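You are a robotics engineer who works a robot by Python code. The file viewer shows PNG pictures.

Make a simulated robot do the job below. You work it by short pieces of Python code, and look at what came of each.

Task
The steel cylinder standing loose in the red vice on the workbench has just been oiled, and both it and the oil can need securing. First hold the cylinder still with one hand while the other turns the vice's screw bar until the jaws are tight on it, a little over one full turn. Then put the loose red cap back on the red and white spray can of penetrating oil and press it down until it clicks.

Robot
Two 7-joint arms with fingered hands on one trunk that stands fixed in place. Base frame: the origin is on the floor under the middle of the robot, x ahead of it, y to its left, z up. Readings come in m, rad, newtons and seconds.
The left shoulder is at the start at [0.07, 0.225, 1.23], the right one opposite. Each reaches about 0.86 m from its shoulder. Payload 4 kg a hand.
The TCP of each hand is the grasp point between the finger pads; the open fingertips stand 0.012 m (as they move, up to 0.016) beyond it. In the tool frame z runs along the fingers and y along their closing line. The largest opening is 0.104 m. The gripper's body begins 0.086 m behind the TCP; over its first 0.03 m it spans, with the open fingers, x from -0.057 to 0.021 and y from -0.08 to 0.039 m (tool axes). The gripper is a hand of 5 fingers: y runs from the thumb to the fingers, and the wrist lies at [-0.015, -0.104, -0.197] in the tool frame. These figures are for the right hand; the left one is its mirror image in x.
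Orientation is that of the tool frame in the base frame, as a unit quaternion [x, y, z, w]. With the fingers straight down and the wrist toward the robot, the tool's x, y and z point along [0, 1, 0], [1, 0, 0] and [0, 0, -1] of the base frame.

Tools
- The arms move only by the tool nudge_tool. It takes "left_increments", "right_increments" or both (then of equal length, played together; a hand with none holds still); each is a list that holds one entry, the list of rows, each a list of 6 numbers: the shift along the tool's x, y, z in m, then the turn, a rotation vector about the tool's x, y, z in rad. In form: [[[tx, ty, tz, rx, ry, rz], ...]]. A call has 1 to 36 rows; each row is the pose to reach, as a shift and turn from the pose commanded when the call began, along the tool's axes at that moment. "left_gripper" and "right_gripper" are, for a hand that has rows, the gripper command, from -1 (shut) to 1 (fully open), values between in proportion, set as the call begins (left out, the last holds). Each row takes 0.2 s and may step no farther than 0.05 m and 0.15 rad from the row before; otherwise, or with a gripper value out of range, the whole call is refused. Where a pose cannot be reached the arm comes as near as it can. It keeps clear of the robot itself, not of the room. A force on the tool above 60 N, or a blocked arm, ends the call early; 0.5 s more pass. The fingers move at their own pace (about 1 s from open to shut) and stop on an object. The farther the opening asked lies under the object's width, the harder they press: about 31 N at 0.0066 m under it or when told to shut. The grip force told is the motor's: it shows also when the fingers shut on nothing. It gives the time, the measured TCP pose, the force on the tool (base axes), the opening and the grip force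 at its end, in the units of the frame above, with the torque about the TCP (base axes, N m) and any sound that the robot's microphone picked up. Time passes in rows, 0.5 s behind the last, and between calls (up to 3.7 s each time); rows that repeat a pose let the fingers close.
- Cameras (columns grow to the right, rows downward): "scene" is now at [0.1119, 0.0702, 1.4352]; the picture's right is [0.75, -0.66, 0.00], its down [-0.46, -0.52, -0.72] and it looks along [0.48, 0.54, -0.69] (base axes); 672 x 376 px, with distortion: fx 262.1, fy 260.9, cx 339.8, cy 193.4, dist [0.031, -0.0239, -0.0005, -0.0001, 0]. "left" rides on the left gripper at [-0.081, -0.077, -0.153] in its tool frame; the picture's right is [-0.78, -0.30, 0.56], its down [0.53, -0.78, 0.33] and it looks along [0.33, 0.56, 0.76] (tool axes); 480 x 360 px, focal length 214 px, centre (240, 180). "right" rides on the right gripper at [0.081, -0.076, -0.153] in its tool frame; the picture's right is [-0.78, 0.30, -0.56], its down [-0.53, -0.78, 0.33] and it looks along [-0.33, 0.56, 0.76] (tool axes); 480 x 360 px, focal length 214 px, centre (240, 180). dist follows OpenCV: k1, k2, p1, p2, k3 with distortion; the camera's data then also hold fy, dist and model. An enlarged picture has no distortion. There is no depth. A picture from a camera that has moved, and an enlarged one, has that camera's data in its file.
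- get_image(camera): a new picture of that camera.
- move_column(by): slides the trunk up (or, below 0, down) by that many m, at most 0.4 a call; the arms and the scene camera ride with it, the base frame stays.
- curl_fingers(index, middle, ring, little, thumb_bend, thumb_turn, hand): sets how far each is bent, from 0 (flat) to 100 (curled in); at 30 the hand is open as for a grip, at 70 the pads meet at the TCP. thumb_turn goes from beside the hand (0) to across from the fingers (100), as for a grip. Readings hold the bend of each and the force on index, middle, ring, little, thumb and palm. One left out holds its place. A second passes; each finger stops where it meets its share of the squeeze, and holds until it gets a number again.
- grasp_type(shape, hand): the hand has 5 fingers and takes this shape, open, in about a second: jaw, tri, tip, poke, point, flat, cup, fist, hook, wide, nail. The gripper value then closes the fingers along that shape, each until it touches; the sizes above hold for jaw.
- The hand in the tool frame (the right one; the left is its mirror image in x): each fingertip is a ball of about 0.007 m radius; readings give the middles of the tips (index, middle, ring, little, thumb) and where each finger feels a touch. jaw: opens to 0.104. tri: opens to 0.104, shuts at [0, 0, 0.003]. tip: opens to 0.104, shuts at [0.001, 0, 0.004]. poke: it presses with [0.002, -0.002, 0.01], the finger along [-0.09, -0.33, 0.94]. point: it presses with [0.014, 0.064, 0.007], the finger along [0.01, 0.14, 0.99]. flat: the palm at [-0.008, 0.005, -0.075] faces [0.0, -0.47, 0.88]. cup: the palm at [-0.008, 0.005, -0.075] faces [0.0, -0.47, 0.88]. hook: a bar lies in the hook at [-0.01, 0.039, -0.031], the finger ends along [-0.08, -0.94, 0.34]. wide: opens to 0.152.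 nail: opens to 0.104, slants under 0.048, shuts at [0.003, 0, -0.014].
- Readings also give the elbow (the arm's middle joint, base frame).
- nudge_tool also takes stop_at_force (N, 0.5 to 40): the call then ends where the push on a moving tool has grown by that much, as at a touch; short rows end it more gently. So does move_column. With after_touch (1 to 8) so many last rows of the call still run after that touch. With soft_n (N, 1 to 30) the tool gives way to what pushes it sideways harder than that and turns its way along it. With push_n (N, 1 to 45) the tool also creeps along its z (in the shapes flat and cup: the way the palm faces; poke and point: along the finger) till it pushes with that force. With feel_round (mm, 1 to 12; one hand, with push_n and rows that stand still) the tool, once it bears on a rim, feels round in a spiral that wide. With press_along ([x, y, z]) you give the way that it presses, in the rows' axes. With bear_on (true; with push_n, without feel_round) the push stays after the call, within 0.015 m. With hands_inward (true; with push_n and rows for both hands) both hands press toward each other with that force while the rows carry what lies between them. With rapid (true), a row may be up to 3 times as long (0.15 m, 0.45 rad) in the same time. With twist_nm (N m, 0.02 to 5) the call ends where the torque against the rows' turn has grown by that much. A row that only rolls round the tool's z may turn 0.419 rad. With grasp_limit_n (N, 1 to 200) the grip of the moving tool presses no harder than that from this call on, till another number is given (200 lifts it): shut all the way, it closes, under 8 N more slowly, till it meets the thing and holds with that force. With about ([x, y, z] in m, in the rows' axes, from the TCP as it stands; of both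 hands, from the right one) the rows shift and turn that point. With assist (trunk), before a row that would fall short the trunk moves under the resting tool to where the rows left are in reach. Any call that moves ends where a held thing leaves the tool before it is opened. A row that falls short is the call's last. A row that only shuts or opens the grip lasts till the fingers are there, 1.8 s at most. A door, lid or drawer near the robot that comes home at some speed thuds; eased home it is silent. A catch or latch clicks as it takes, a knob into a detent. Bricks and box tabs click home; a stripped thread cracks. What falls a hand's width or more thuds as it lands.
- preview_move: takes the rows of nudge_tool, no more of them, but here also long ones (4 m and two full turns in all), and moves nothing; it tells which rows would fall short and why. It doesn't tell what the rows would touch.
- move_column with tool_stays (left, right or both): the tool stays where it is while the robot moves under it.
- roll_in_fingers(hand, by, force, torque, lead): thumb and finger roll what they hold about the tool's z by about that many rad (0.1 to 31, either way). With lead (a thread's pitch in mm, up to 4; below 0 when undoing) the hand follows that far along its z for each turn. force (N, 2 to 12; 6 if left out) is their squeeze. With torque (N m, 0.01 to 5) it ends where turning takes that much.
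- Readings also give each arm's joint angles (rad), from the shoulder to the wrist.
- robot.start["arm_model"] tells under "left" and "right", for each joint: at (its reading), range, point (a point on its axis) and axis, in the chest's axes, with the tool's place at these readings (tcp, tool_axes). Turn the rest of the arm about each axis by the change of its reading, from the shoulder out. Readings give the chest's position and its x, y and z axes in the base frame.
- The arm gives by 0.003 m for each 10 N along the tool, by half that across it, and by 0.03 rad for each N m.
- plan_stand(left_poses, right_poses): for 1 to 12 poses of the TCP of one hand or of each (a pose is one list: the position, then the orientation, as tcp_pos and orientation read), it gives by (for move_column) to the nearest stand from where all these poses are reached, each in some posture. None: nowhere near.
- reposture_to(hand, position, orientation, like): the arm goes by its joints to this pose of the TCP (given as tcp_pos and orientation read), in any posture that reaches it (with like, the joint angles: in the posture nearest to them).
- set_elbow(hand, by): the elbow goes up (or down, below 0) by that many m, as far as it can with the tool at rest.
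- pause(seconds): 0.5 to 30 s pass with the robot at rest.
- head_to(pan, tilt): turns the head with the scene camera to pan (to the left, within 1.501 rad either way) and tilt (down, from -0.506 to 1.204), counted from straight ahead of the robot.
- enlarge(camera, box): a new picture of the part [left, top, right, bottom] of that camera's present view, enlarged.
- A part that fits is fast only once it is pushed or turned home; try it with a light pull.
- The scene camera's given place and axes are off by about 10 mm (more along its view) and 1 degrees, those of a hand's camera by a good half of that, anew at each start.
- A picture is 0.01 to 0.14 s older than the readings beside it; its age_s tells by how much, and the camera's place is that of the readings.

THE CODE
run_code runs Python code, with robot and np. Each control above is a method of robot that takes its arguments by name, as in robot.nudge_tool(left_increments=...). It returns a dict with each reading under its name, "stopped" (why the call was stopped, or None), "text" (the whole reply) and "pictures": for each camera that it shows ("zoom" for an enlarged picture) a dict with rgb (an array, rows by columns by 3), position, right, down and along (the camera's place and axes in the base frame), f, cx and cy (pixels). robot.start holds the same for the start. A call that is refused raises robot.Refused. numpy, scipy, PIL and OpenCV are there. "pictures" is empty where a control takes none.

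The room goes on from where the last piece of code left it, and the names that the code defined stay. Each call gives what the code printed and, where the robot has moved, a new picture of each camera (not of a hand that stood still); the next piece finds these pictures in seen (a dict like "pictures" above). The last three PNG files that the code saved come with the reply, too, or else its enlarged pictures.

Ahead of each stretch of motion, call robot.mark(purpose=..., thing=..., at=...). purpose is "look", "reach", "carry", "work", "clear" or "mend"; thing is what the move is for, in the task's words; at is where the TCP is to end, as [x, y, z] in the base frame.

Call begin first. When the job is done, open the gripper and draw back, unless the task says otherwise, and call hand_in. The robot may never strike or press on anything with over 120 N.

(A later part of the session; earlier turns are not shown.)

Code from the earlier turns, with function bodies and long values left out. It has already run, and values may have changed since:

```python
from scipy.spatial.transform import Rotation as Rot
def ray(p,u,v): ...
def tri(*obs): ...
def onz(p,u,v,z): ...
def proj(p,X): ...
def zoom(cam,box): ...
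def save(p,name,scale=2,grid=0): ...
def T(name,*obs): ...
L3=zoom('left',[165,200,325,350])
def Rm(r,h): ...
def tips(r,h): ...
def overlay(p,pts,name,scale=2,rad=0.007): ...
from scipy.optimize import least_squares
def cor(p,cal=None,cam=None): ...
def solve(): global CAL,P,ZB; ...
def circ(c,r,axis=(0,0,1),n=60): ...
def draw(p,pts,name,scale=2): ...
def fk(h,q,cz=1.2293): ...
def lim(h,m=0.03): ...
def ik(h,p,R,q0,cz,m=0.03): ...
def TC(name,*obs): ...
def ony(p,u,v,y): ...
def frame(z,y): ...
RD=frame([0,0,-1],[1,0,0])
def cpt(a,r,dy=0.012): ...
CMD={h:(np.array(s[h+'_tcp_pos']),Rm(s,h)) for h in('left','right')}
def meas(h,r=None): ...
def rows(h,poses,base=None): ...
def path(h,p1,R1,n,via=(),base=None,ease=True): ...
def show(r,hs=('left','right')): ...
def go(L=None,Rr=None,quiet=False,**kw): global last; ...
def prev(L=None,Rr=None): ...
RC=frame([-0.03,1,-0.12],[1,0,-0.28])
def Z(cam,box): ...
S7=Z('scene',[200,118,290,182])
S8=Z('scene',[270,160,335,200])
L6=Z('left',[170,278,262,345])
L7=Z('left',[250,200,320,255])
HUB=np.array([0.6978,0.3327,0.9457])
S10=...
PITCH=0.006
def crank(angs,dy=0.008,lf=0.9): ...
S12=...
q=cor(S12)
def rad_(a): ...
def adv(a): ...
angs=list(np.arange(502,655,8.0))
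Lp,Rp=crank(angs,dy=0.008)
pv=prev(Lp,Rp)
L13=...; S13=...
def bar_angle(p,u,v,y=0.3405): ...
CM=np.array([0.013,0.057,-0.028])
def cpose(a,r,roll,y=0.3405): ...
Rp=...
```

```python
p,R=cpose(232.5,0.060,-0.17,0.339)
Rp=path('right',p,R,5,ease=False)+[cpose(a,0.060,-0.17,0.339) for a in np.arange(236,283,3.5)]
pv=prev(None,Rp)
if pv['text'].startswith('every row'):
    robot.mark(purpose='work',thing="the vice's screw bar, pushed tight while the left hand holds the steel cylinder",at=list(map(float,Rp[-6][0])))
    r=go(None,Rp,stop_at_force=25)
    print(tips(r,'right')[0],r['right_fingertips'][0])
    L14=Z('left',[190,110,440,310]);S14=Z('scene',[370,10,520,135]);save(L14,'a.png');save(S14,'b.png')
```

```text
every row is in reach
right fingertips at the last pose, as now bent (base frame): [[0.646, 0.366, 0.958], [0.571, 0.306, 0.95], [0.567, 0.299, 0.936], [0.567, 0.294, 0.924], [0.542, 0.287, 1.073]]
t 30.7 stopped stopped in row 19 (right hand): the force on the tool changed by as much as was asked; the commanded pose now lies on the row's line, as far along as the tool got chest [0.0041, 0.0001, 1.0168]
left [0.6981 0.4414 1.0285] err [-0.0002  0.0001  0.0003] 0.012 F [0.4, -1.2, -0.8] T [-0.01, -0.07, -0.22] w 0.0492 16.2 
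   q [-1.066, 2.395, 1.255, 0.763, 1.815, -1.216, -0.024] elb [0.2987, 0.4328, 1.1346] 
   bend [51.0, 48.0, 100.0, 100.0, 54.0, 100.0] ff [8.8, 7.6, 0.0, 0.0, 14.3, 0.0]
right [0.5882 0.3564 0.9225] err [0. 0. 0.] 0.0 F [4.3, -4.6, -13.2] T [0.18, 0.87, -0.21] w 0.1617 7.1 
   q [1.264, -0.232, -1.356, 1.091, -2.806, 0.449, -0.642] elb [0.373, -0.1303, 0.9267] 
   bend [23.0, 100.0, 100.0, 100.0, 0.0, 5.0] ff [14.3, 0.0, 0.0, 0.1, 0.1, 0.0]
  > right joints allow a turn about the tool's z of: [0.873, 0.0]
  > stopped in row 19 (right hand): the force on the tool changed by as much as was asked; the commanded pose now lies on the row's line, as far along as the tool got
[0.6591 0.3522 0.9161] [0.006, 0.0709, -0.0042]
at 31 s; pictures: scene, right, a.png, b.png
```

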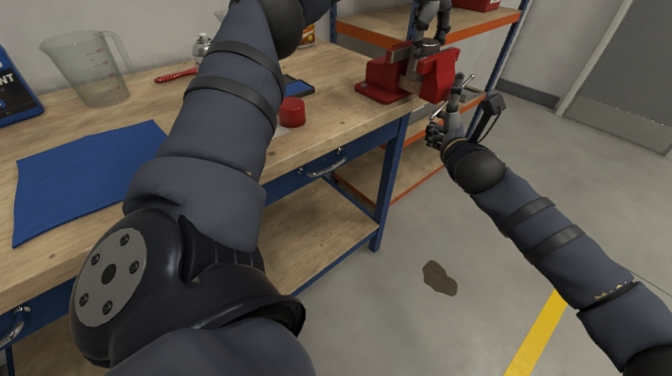

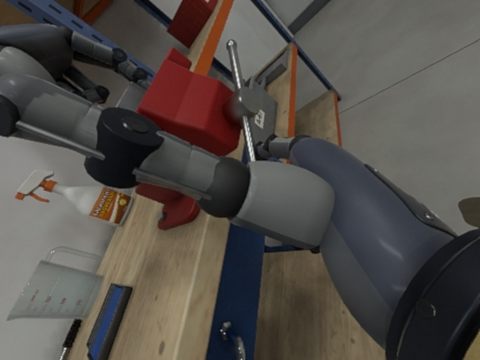

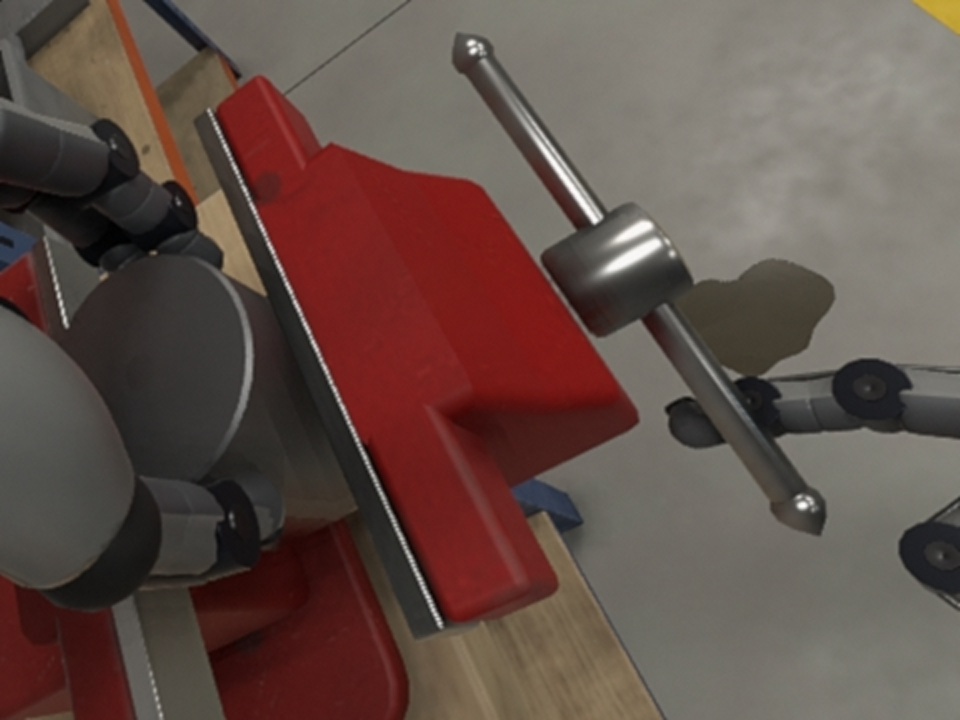

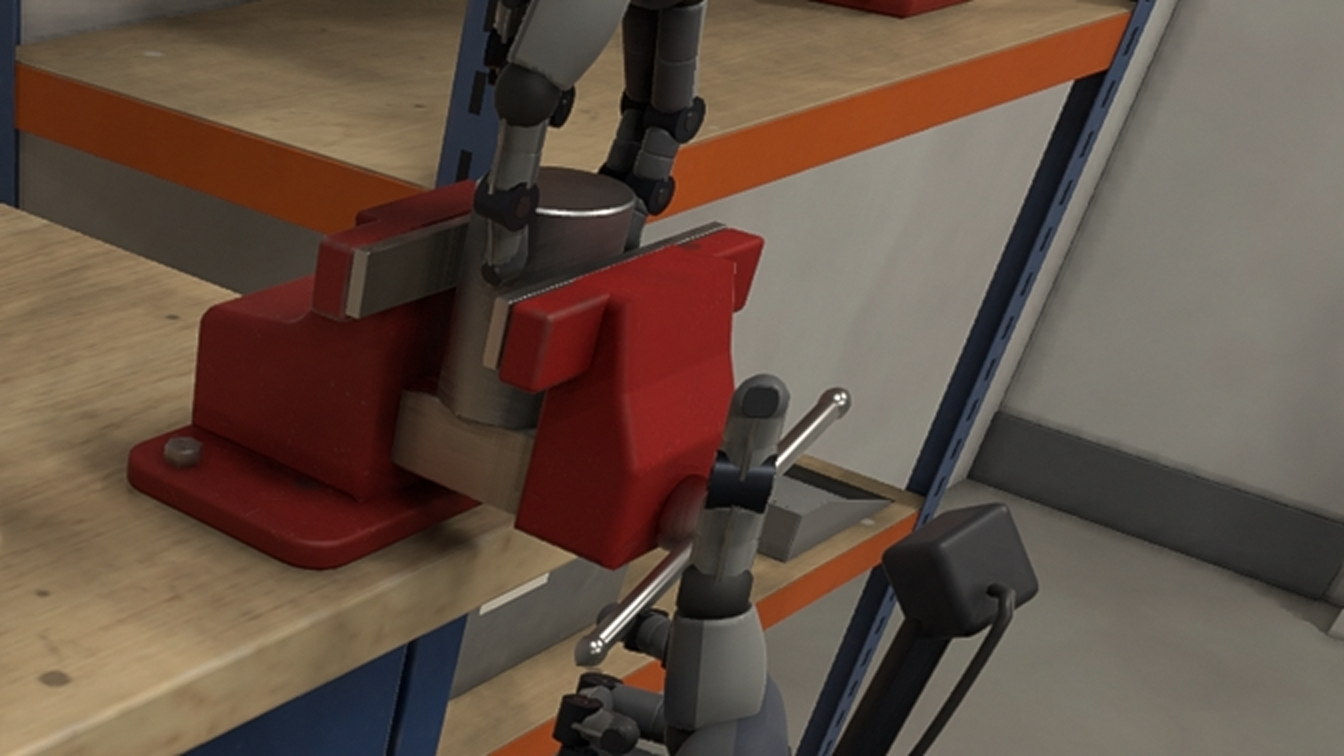

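```python
print('near ball',bar_angle(S14,592,650),'far ball',bar_angle(S14,838,402))
p0=CMD['right'][0]
pEnd=np.array([0.52,0.16,0.92])
Rp=path('right',pEnd,RC,10,via=[p0+[0.002,-0.018,-0.014],p0+[-0.008,-0.06,-0.02]])
pl,Rl=CMD['left']
Lp=[(pl+[-0.007*k,0,0],Rl) for k in(0,0,0,0,0,0.3,0.7,1,1,1)]
print([np.round(p,3) for p,_ in Rp[:5]])
pv=prev(Lp,Rp)
if pv['text'].startswith('every row'):
    robot.mark(purpose='clear',thing="the vice's screw bar (right hand lets go; the left tries the steel cylinder with a light tug)",at=list(map(float,pEnd)))
    r=go(Lp,Rp)
    print(tips(r,'left'))
    L15=Z('left',[190,110,440,310]);S15=Z('scene',[370,10,520,135]);save(L15,'a.png');save(S15,'b.png')
```

```text
near ball (247.1, 0.0741) far ball (67.7, 0.0785)
[array([0.59 , 0.348, 0.915]), array([0.59 , 0.333, 0.906]), array([0.585, 0.311, 0.902]), array([0.576, 0.284, 0.903]), array([0.565, 0.256, 0.905])]
every row is in reach
left fingertips at the last pose, as now bent (base frame): [[0.721, 0.432, 1.027], [0.724, 0.45, 1.027], [0.685, 0.466, 1.097], [0.683, 0.478, 1.102], [0.656, 0.441, 1.028]]
right fingertips at the last pose, as now bent (base frame): [[0.588, 0.159, 0.916], [0.511, 0.103, 0.925], [0.505, 0.096, 0.912], [0.502, 0.09, 0.901], [0.501, 0.086, 1.051]]
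t 33.9 stopped None chest [0.0031, 0.0002, 1.0146]
left [0.694  0.4406 1.0283] err [ 0.0027 -0.0007  0.0001] 0.014 F [12.5, -0.9, -1.1] T [0.0, -0.07, -0.17] w 0.0516 15.8 
   q [-1.049, 2.37, 1.248, 0.81, 1.805, -1.208, -0.002] elb [0.2907, 0.4396, 1.135] 
   bend [48.0, 45.0, 100.0, 100.0, 53.0, 100.0] ff [12.1, 12.7, 0.0, 0.1, 10.6, 0.1]
right [0.5172 0.1622 0.9258] err [-0.0028  0.0022  0.0058] 0.043 F [0.1, 0.8, 0.2] T [0.03, -0.03, -0.04] w 0.1537 0.0 
   q [1.204, 0.405, -1.333, 1.922, -2.712, 0.646, -0.595] elb [0.3623, -0.3389, 0.9052] 
   bend [29.0, 100.0, 100.0, 100.0, 0.0, 5.0] ff [0.1, 0.1, 0.0, 0.0, 0.0, 0.0]
  > left joints allow a turn about the tool's z of: [0.524, -1.047]
  > right joints allow a turn about the tool's z of: [6.283, -2.967]
[[0.7299 0.4309 1.025 ]
 [0.7334 0.4489 1.0257]
 [0.6899 0.4652 1.0944]
 [0.6877 0.4782 1.099 ]
 [0.6649 0.4407 1.025 ]]
at 34 s; pictures: scene, right, left, a.png, b.png
```

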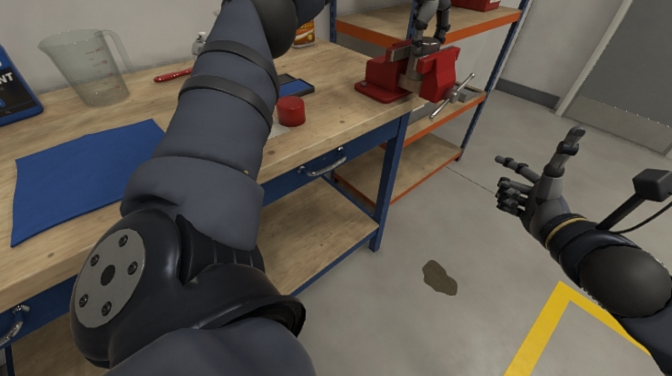

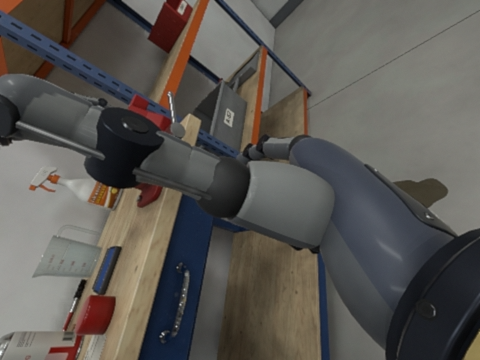

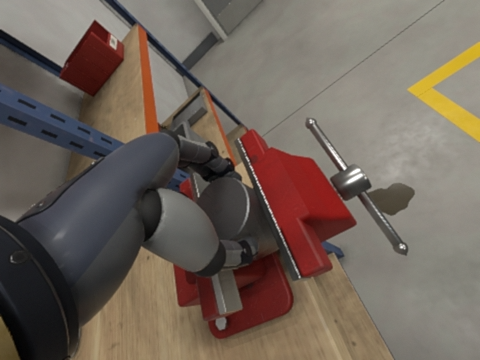

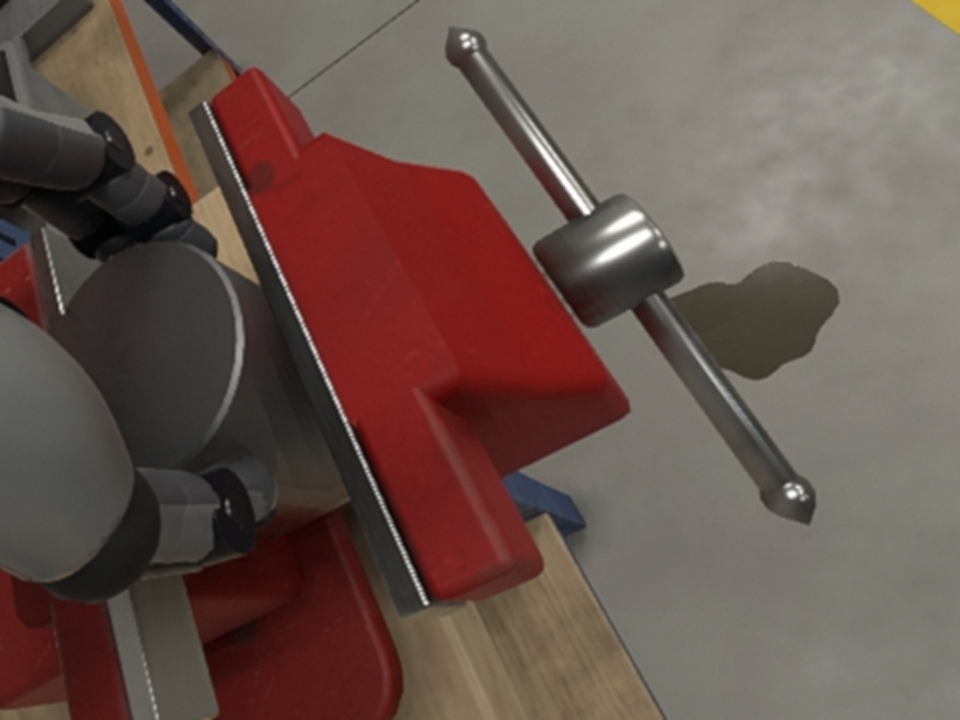

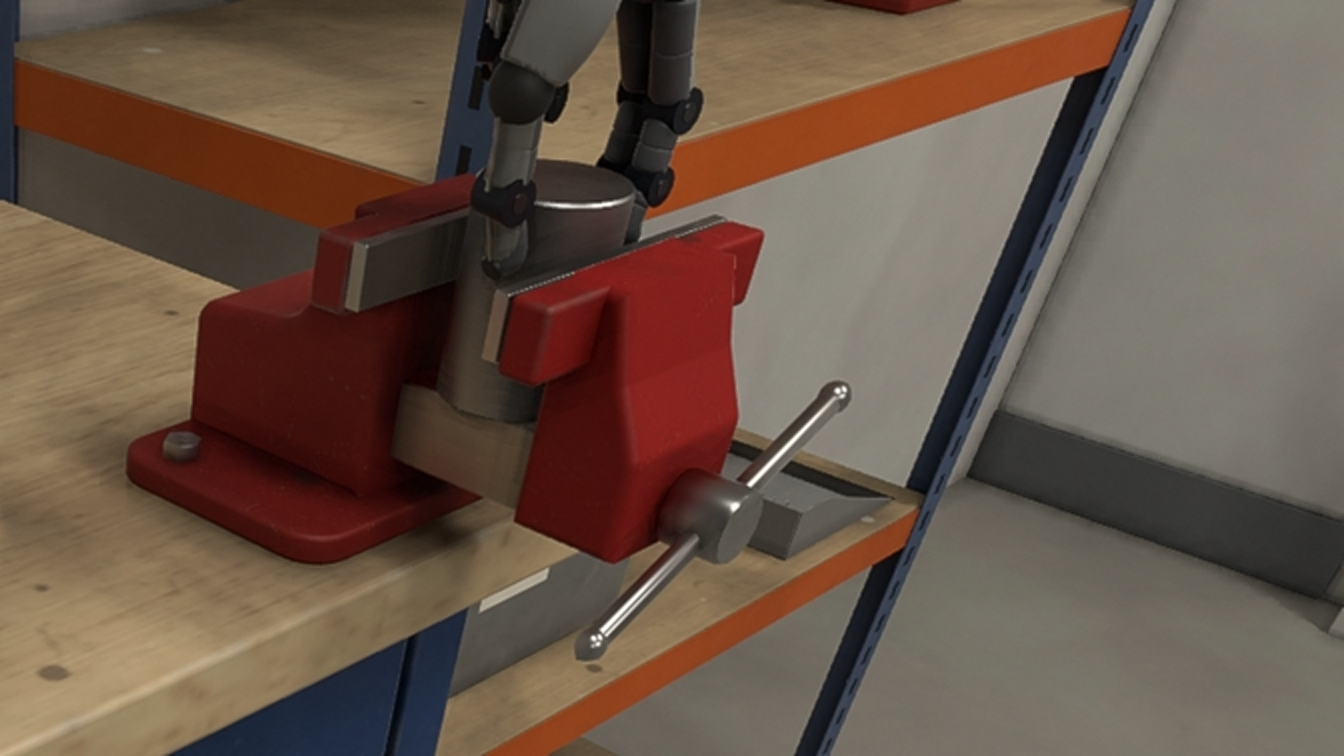

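```python
R5=Z('right',[0,270,130,360])
capc=P['cap'].copy();canc=P['noz'].copy()
pts=list(circ(capc-[0,0,0.002],0.028))+list(circ([*capc[:2],0.8995],0.028))+list(circ(canc,0.007,n=20))+list(circ([*canc[:2],0.8995],0.029))+list(circ([*canc[:2],1.022],0.029))
draw(R5,pts,'a.png');draw(S7,pts,'b.png');draw(L6,pts,'c.png')
```

```text
at 34 s; pictures: a.png, b.png, c.png
```

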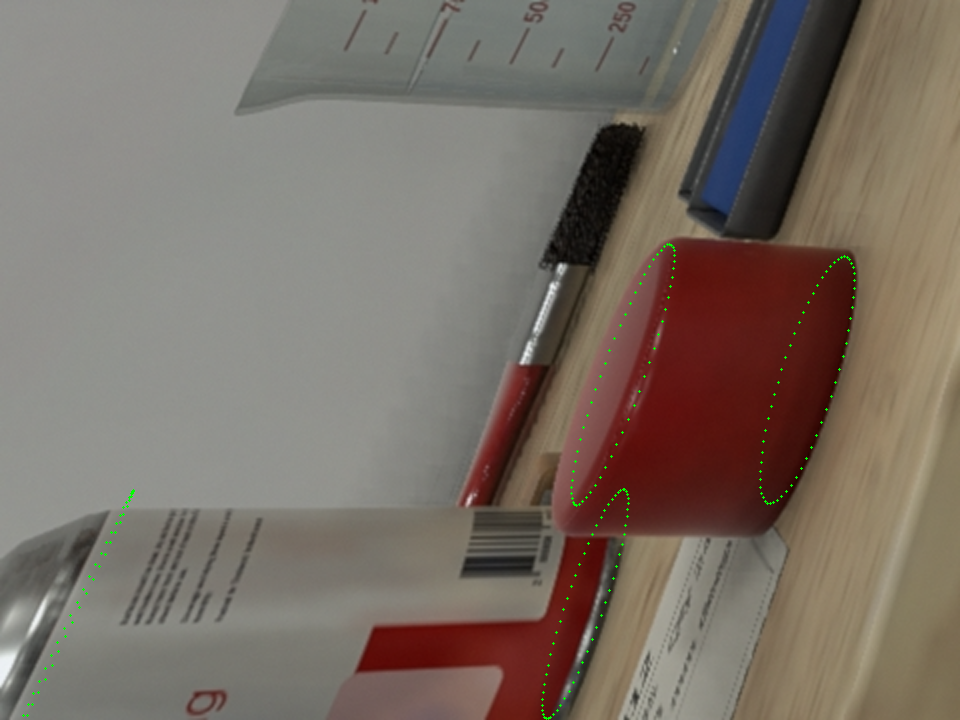

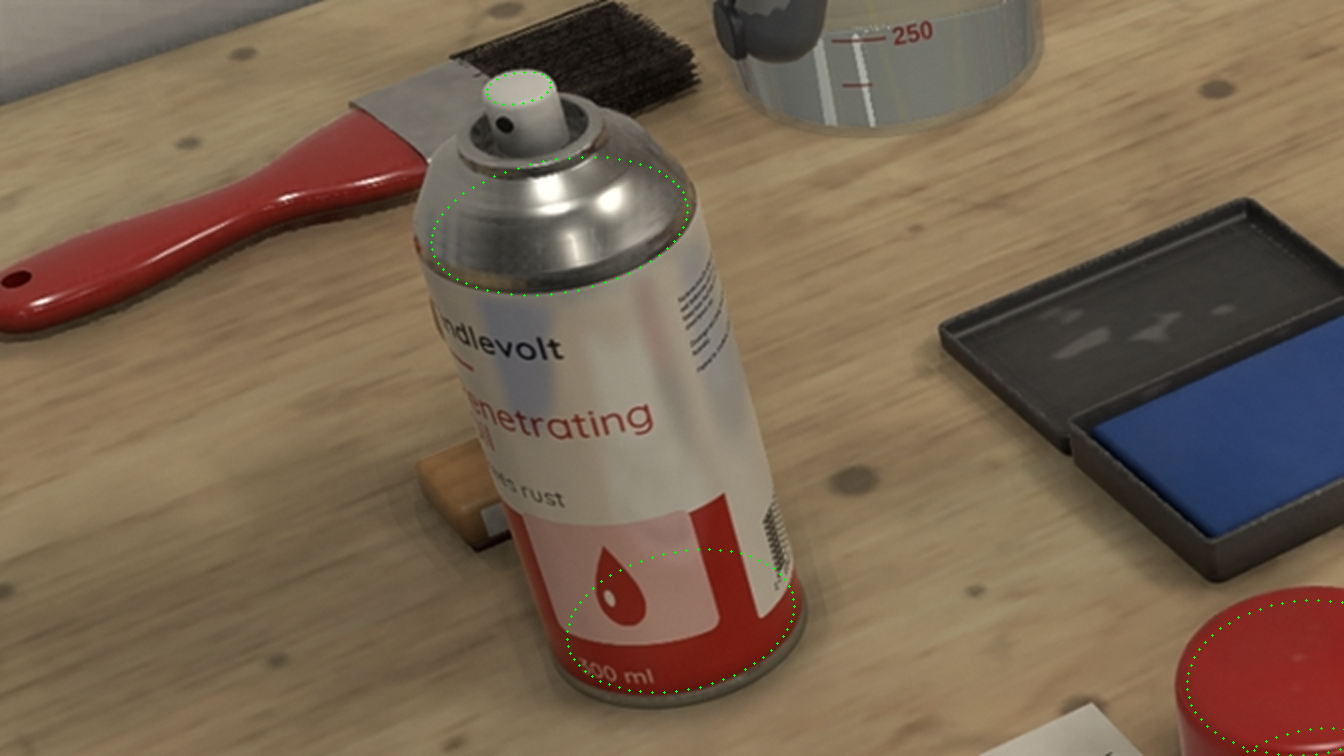

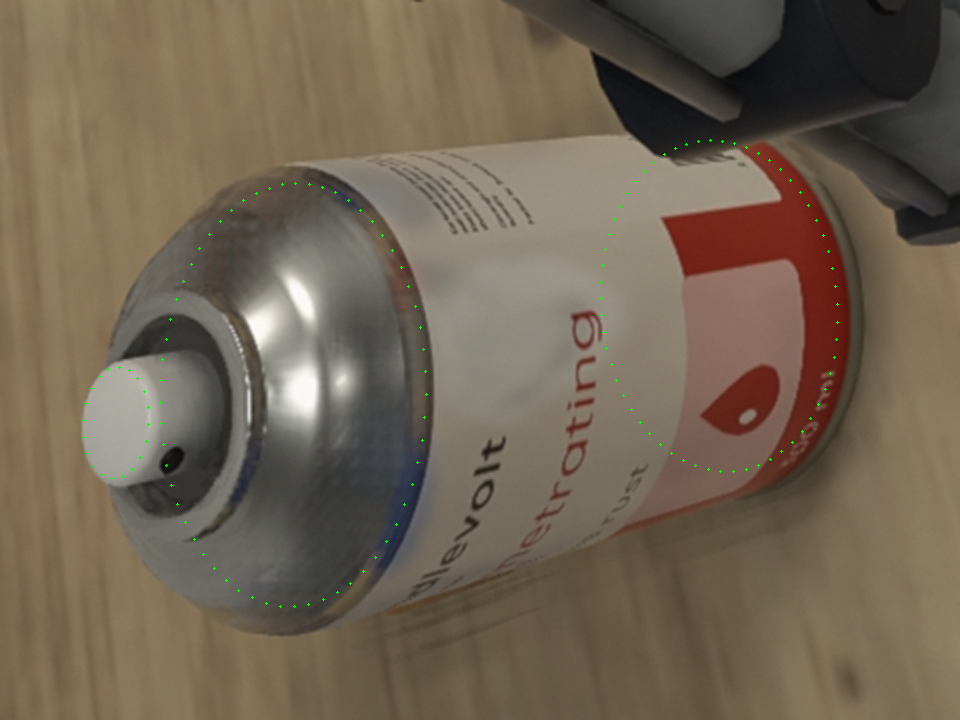

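```python
def fitcyl(edges,base,c0,zb=0.8995):
    E=[ray(cor(p),u/2,v/2) for p,u,v in edges];B=[onz(cor(p),u/2,v/2,zb) for p,u,v in base]
    def f(x):
        r=[]
        for o,d in E:
            n=np.array([-d[1],d[0]]);n/=np.linalg.norm(n);r.append(abs((x[:2]-o[:2])@n)-x[2])
        for X in B:r.append(0.5*(np.linalg.norm(X[:2]-x[:2])-x[2]))
        return np.array(r)*1000
    o=least_squares(f,[c0[0],c0[1],0.03]);print(o.x,o.fun.round(1));return o.x
CAN=fitcyl([(S7,440,325),(S7,510,530),(S7,712,245),(S7,778,510),(L6,330,159),(L6,600,136),(L6,360,618),(L6,640,530),(R5,150,509),(R5,450,507)],[(S7,660,708),(S7,790,652),(S7,570,685),(L6,864,310),(L6,820,455)],canc)
CAP=fitcyl([(S8,410,350),(S8,422,470),(S8,833,310),(S8,845,470),(R5,700,238),(R5,820,246),(R5,600,536),(R5,740,536),(L3,700,78),(L3,650,224)],[(S8,630,633),(S8,780,585),(S8,480,595),(R5,835,390),(L3,757,160)],capc)
pts=list(circ([*CAP[:2],0.942],CAP[2]))+list(circ([*CAP[:2],0.8995],CAP[2]))+list(circ([*CAP[:2],0.945],CAP[2]-0.003))+list(circ([*CAN[:2],0.8995],CAN[2]))+list(circ([*CAN[:2],1.024],CAN[2]))+list(circ([*CAN[:2],1.048],0.015))+list(circ([*CAN[:2],1.06],0.007,n=20))
draw(S8,pts,'a.png');draw(L7,pts,'b.png');draw(S7,pts,'c.png')
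```

```text
[0.2978 0.7171 0.0309] [ 1.   1.3  1.4  0.3  1.9  1.5 -0.6 -0.2 -2.2 -2.2 -1.5 -0.8  0.3 -1.8 -0.7]
[0.3874 0.5565 0.0317] [-1.1 -0.   1.3  1.3 -0.7 -0.5  1.2  1.7 -0.3  0.1 -1.6 -0.9 -0.8 -1.5 -1.3]
at 34 s; pictures: a.png, b.png, c.png
```

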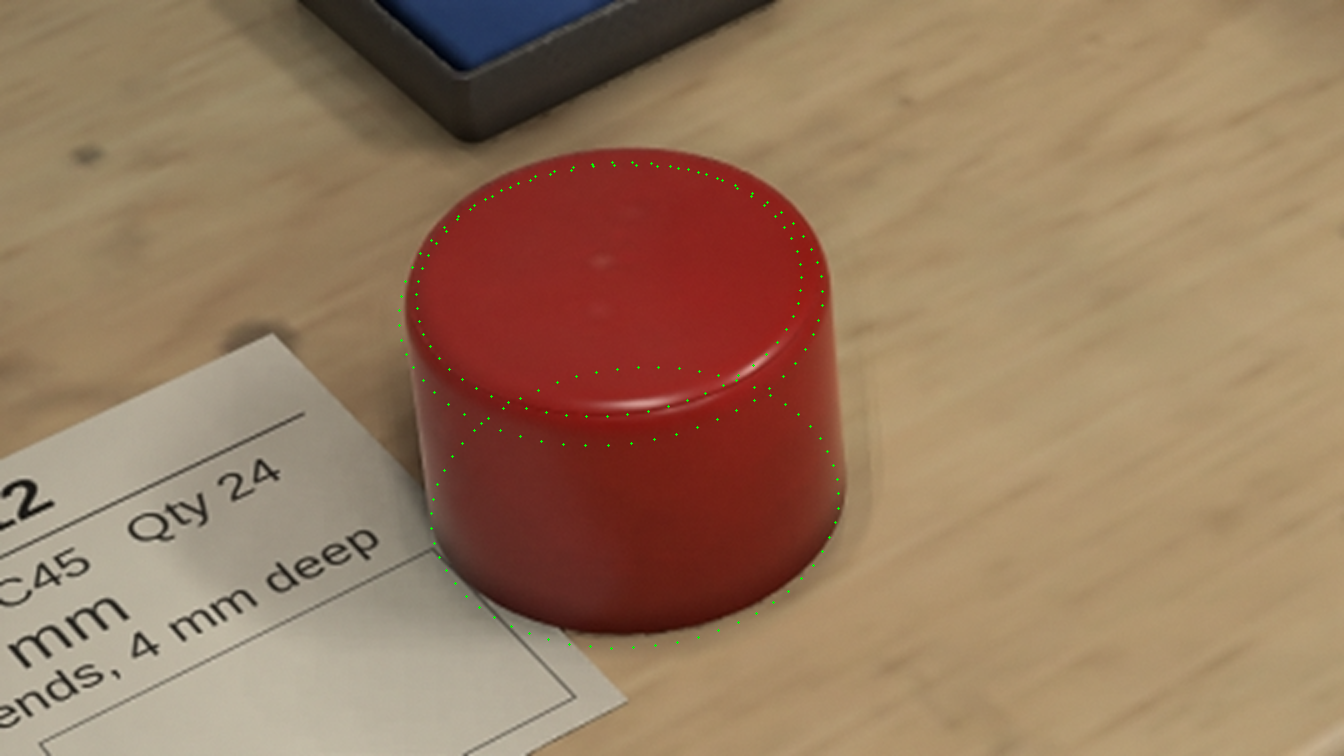

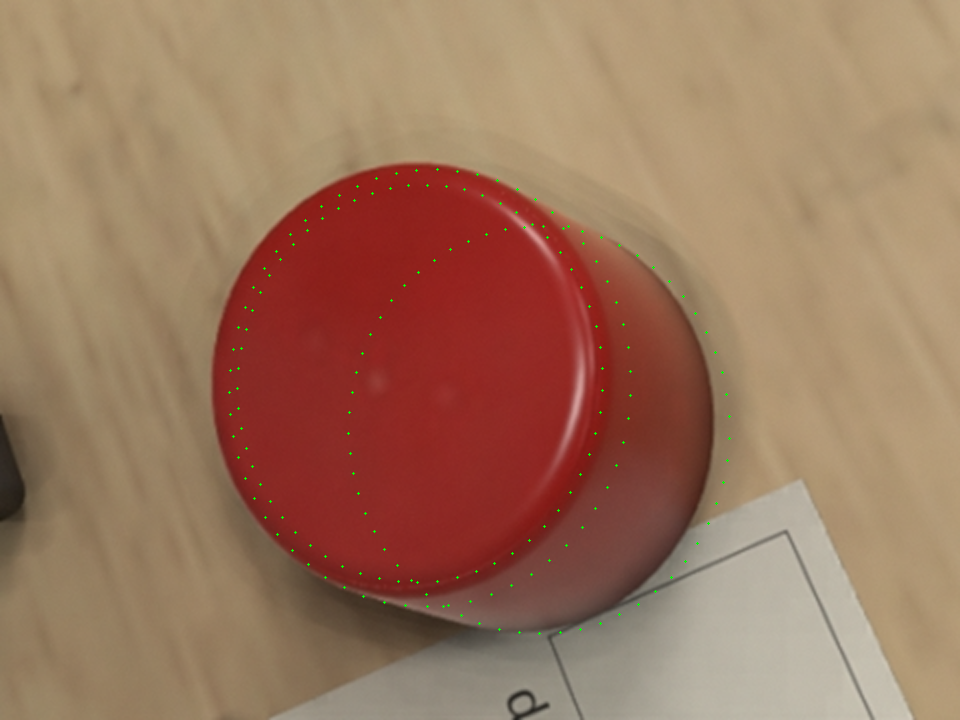

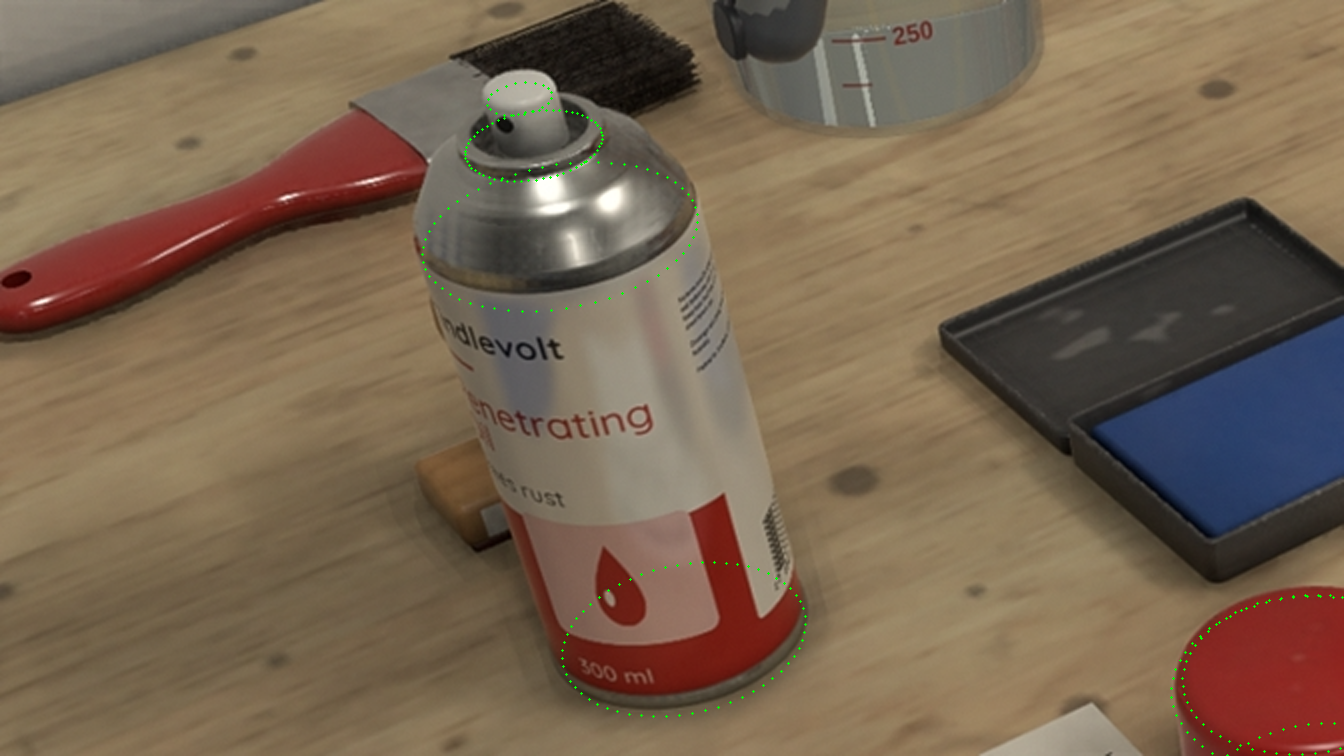

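```python
CMD['right']=meas('right')
pl,Rl=CMD['left']
robot.mark(purpose='clear',thing='steel cylinder',at=[0.69,0.443,1.08])
Lp=[(pl+[0.005,0.001,0],Rl),(pl+[0.006,0.001,0.001],Rl),(pl+[0.006,0.001,0.012],Rl),(pl+[0.005,0.001,0.03],RD),(pl+[0.003,0.002,0.046],RD),(pl+[0.0,0.002,0.054],RD)]
r=go(Lp,None,left_gripper=0.75)
L16=Z('left',[195,110,420,330]);S16=Z('scene',[370,10,520,135]);save(L16,'a.png');save(S16,'b.png')
if not r['stopped']:
    robot.mark(purpose='reach',thing='loose red cap',at=[0.3885,0.5585,0.926])
    r=robot.move_column(by=0.21,tool_stays='left');last=r;CMD['right']=meas('right');show(r)
```

```text
t 35.5 stopped None chest [0.0004, 0.0002, 1.0151]
left [0.6887 0.4444 1.0858] err [-0.0026  0.0011  0.0036] 0.004 F [0.8, -0.3, 0.9] T [0.03, 0.0, 0.03] w 0.092 0.0 
   q [-1.0, 2.492, 1.265, 0.567, 1.843, -1.335, -0.11] elb [0.3043, 0.4094, 1.1591] 
   bend [35.0, 35.0, 95.0, 97.0, 35.0, 98.0] ff [0.1, 0.0, 0.0, 0.0, 0.0, 0.0]
right [0.5166 0.163  0.927 ] err [-0.0006  0.0008  0.0012] 0.0 F [0.0, -0.4, 1.3] T [0.01, 0.0, 0.05] w 0.1537 0.1 
   q [1.204, 0.403, -1.333, 1.92, -2.712, 0.648, -0.595] elb [0.3623, -0.3389, 0.9052] 
   bend [29.0, 100.0, 100.0, 100.0, 0.0, 5.0] ff [0.1, 0.0, 0.0, 0.1, 0.0, 0.0]
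  > left joints allow a turn about the tool's z of: [0.175, -0.698]
t 39.0 stopped None chest [0.0004, -0.0004, 1.2238]
left [0.6879 0.4441 1.0849] err [-0.0034  0.0008  0.0027] 0.007 F [-0.7, -1.1, -0.2] T [-0.01, 0.0, -0.04] w 0.092 0.0 
   q [-1.166, 2.238, 1.019, 1.091, 1.817, -0.85, 0.133] elb [0.2747, 0.4716, 1.3026] 
   bend [35.0, 35.0, 95.0, 96.0, 35.0, 98.0] ff [0.0, 0.0, 0.1, 0.0, 0.1, 0.0]
right [0.5173 0.1625 1.1354] err [0. 0. 0.] 0.0 F [0.0, 0.0, 0.2] T [0.0, 0.02, -0.01] w 0.1537 0.0 
   q [1.208, 0.405, -1.34, 1.918, -2.716, 0.642, -0.588] elb [0.3647, -0.3375, 1.1164] 
   bend [29.0, 100.0, 100.0, 100.0, 0.0, 5.0] ff [0.0, 0.0, 0.0, 0.1, 0.0, 0.0]
at 39 s; pictures: scene, right, left, a.png, b.png
```

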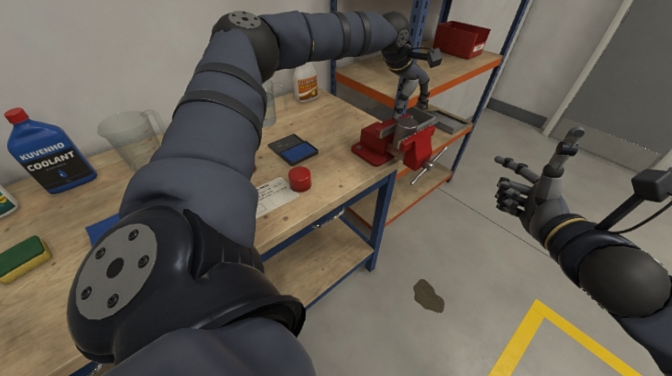

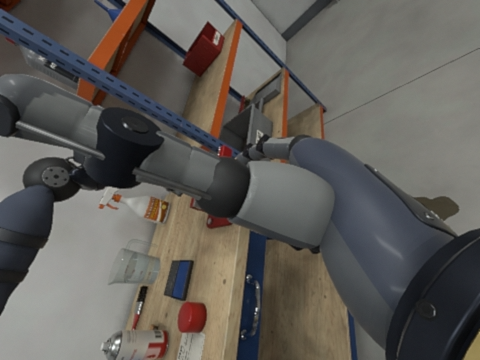

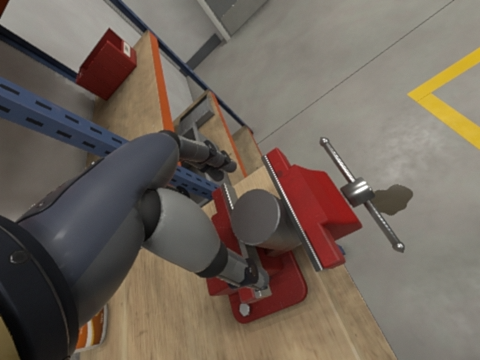

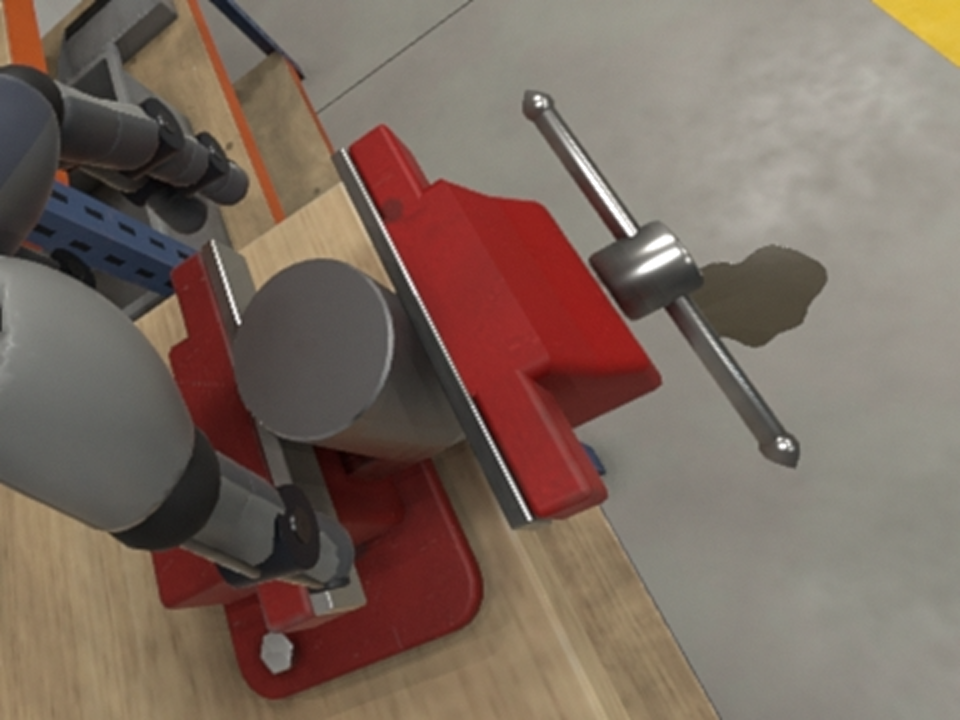

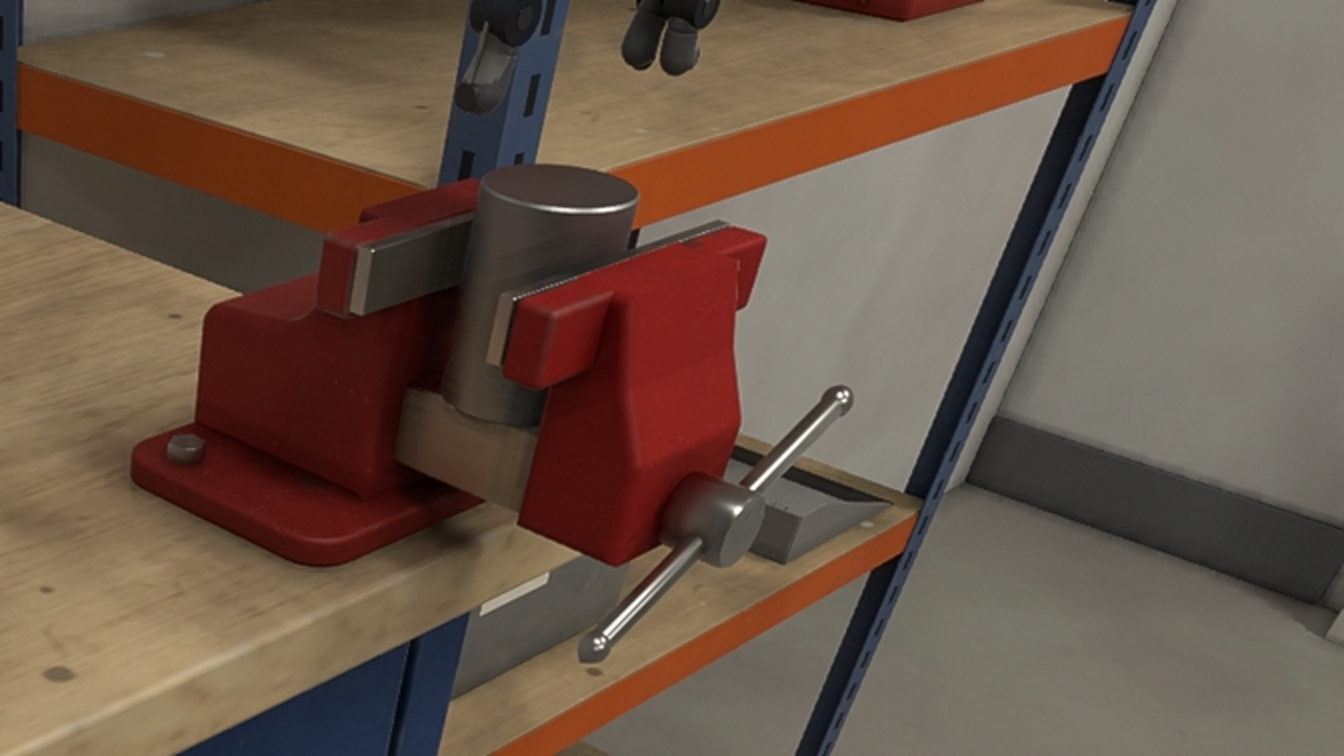

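```python
a=ony
q=cor(L16)
print('jaw inner edges',onz(q,512/2,528/2,1.0245),onz(q,333/2,610/2,1.0245),onz(q,333/2,155/2,1.0245),onz(q,214/2,241/2,1.0245))
CMD['left']=(meas('left')[0],RD)
Lp=path('left',np.array([0.3885,0.5585,0.995]),RD,11,via=[np.array([0.52,0.515,1.068])])
pv=prev(Lp+[(np.array([0.3885,0.5585,z]),RD) for z in(0.96,0.926,0.97,1.02,1.07)]+path('left',np.array([0.2995,0.7215,1.10]),RD,5,base=(np.array([0.3885,0.5585,1.07]),RD))+[(np.array([0.2995,0.7215,1.045]),RD)])
```

```text
jaw inner edges [0.628  0.417  1.0245] [0.6274 0.4775 1.0245] [0.7686 0.4149 1.0245] [0.7677 0.4756 1.0245]
every row is in reach
left fingertips at the last pose, as now bent (base frame): [[0.353, 0.714, 1.041], [0.354, 0.731, 1.041], [0.293, 0.747, 1.1], [0.292, 0.758, 1.107], [0.246, 0.723, 1.041]]
at 39 s; pictures: scene
```

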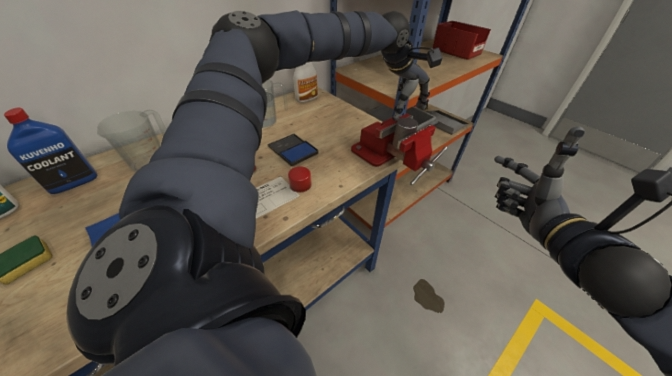

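```python
robot.mark(purpose='reach',thing='loose red cap',at=[0.3885,0.5585,0.926])
r=go(Lp,None,left_gripper=0.8)
L17=Z('left',[190,150,340,300]);S17=Z('scene',[205,105,345,205]);R6=Z('right',[90,270,230,360])
pts=list(circ([0.3885,0.5585,0.8995],0.0325))+list(circ([0.3885,0.5585,0.9445],0.0295))+list(circ([0.2995,0.7215,0.8995],0.0325))+list(circ([0.2995,0.7215,1.024],0.0325))+list(circ([0.2995,0.7215,1.06],0.007,n=20))
draw(L17,pts,'a.png');draw(S17,pts,'b.png');draw(R6,pts,'c.png')
```

```text
t 41.6 stopped None chest [0.0007, 0.0004, 1.2296]
left [0.3876 0.5598 0.9948] err [-0.0009  0.0013 -0.0002] 0.011 F [-0.2, -0.6, 0.2] T [0.01, -0.02, -0.02] w 0.0941 0.1 
   q [-0.597, 1.035, 0.915, 1.878, 1.293, -1.271, -0.138] elb [-0.0066, 0.5181, 1.0947] 
   bend [34.0, 34.0, 95.0, 96.0, 33.0, 98.0] ff [0.0, 0.0, 0.0, 0.1, 0.1, 0.1]
right [0.5162 0.1619 1.1371] err [-0.0011 -0.0006  0.0017] 0.004 F [-0.4, -0.4, -0.1] T [0.01, 0.0, -0.01] w 0.1537 0.0 
   q [1.199, 0.405, -1.34, 1.918, -2.726, 0.641, -0.588] elb [0.3605, -0.3367, 1.1193] 
   bend [29.0, 100.0, 100.0, 100.0, 0.0, 5.0] ff [0.0, 0.0, 0.0, 0.0, 0.0, 0.1]
  > left joints allow a turn about the tool's z of: [2.793, -2.967]
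at 42 s; pictures: scene, left, a.png, b.png, c.png
```

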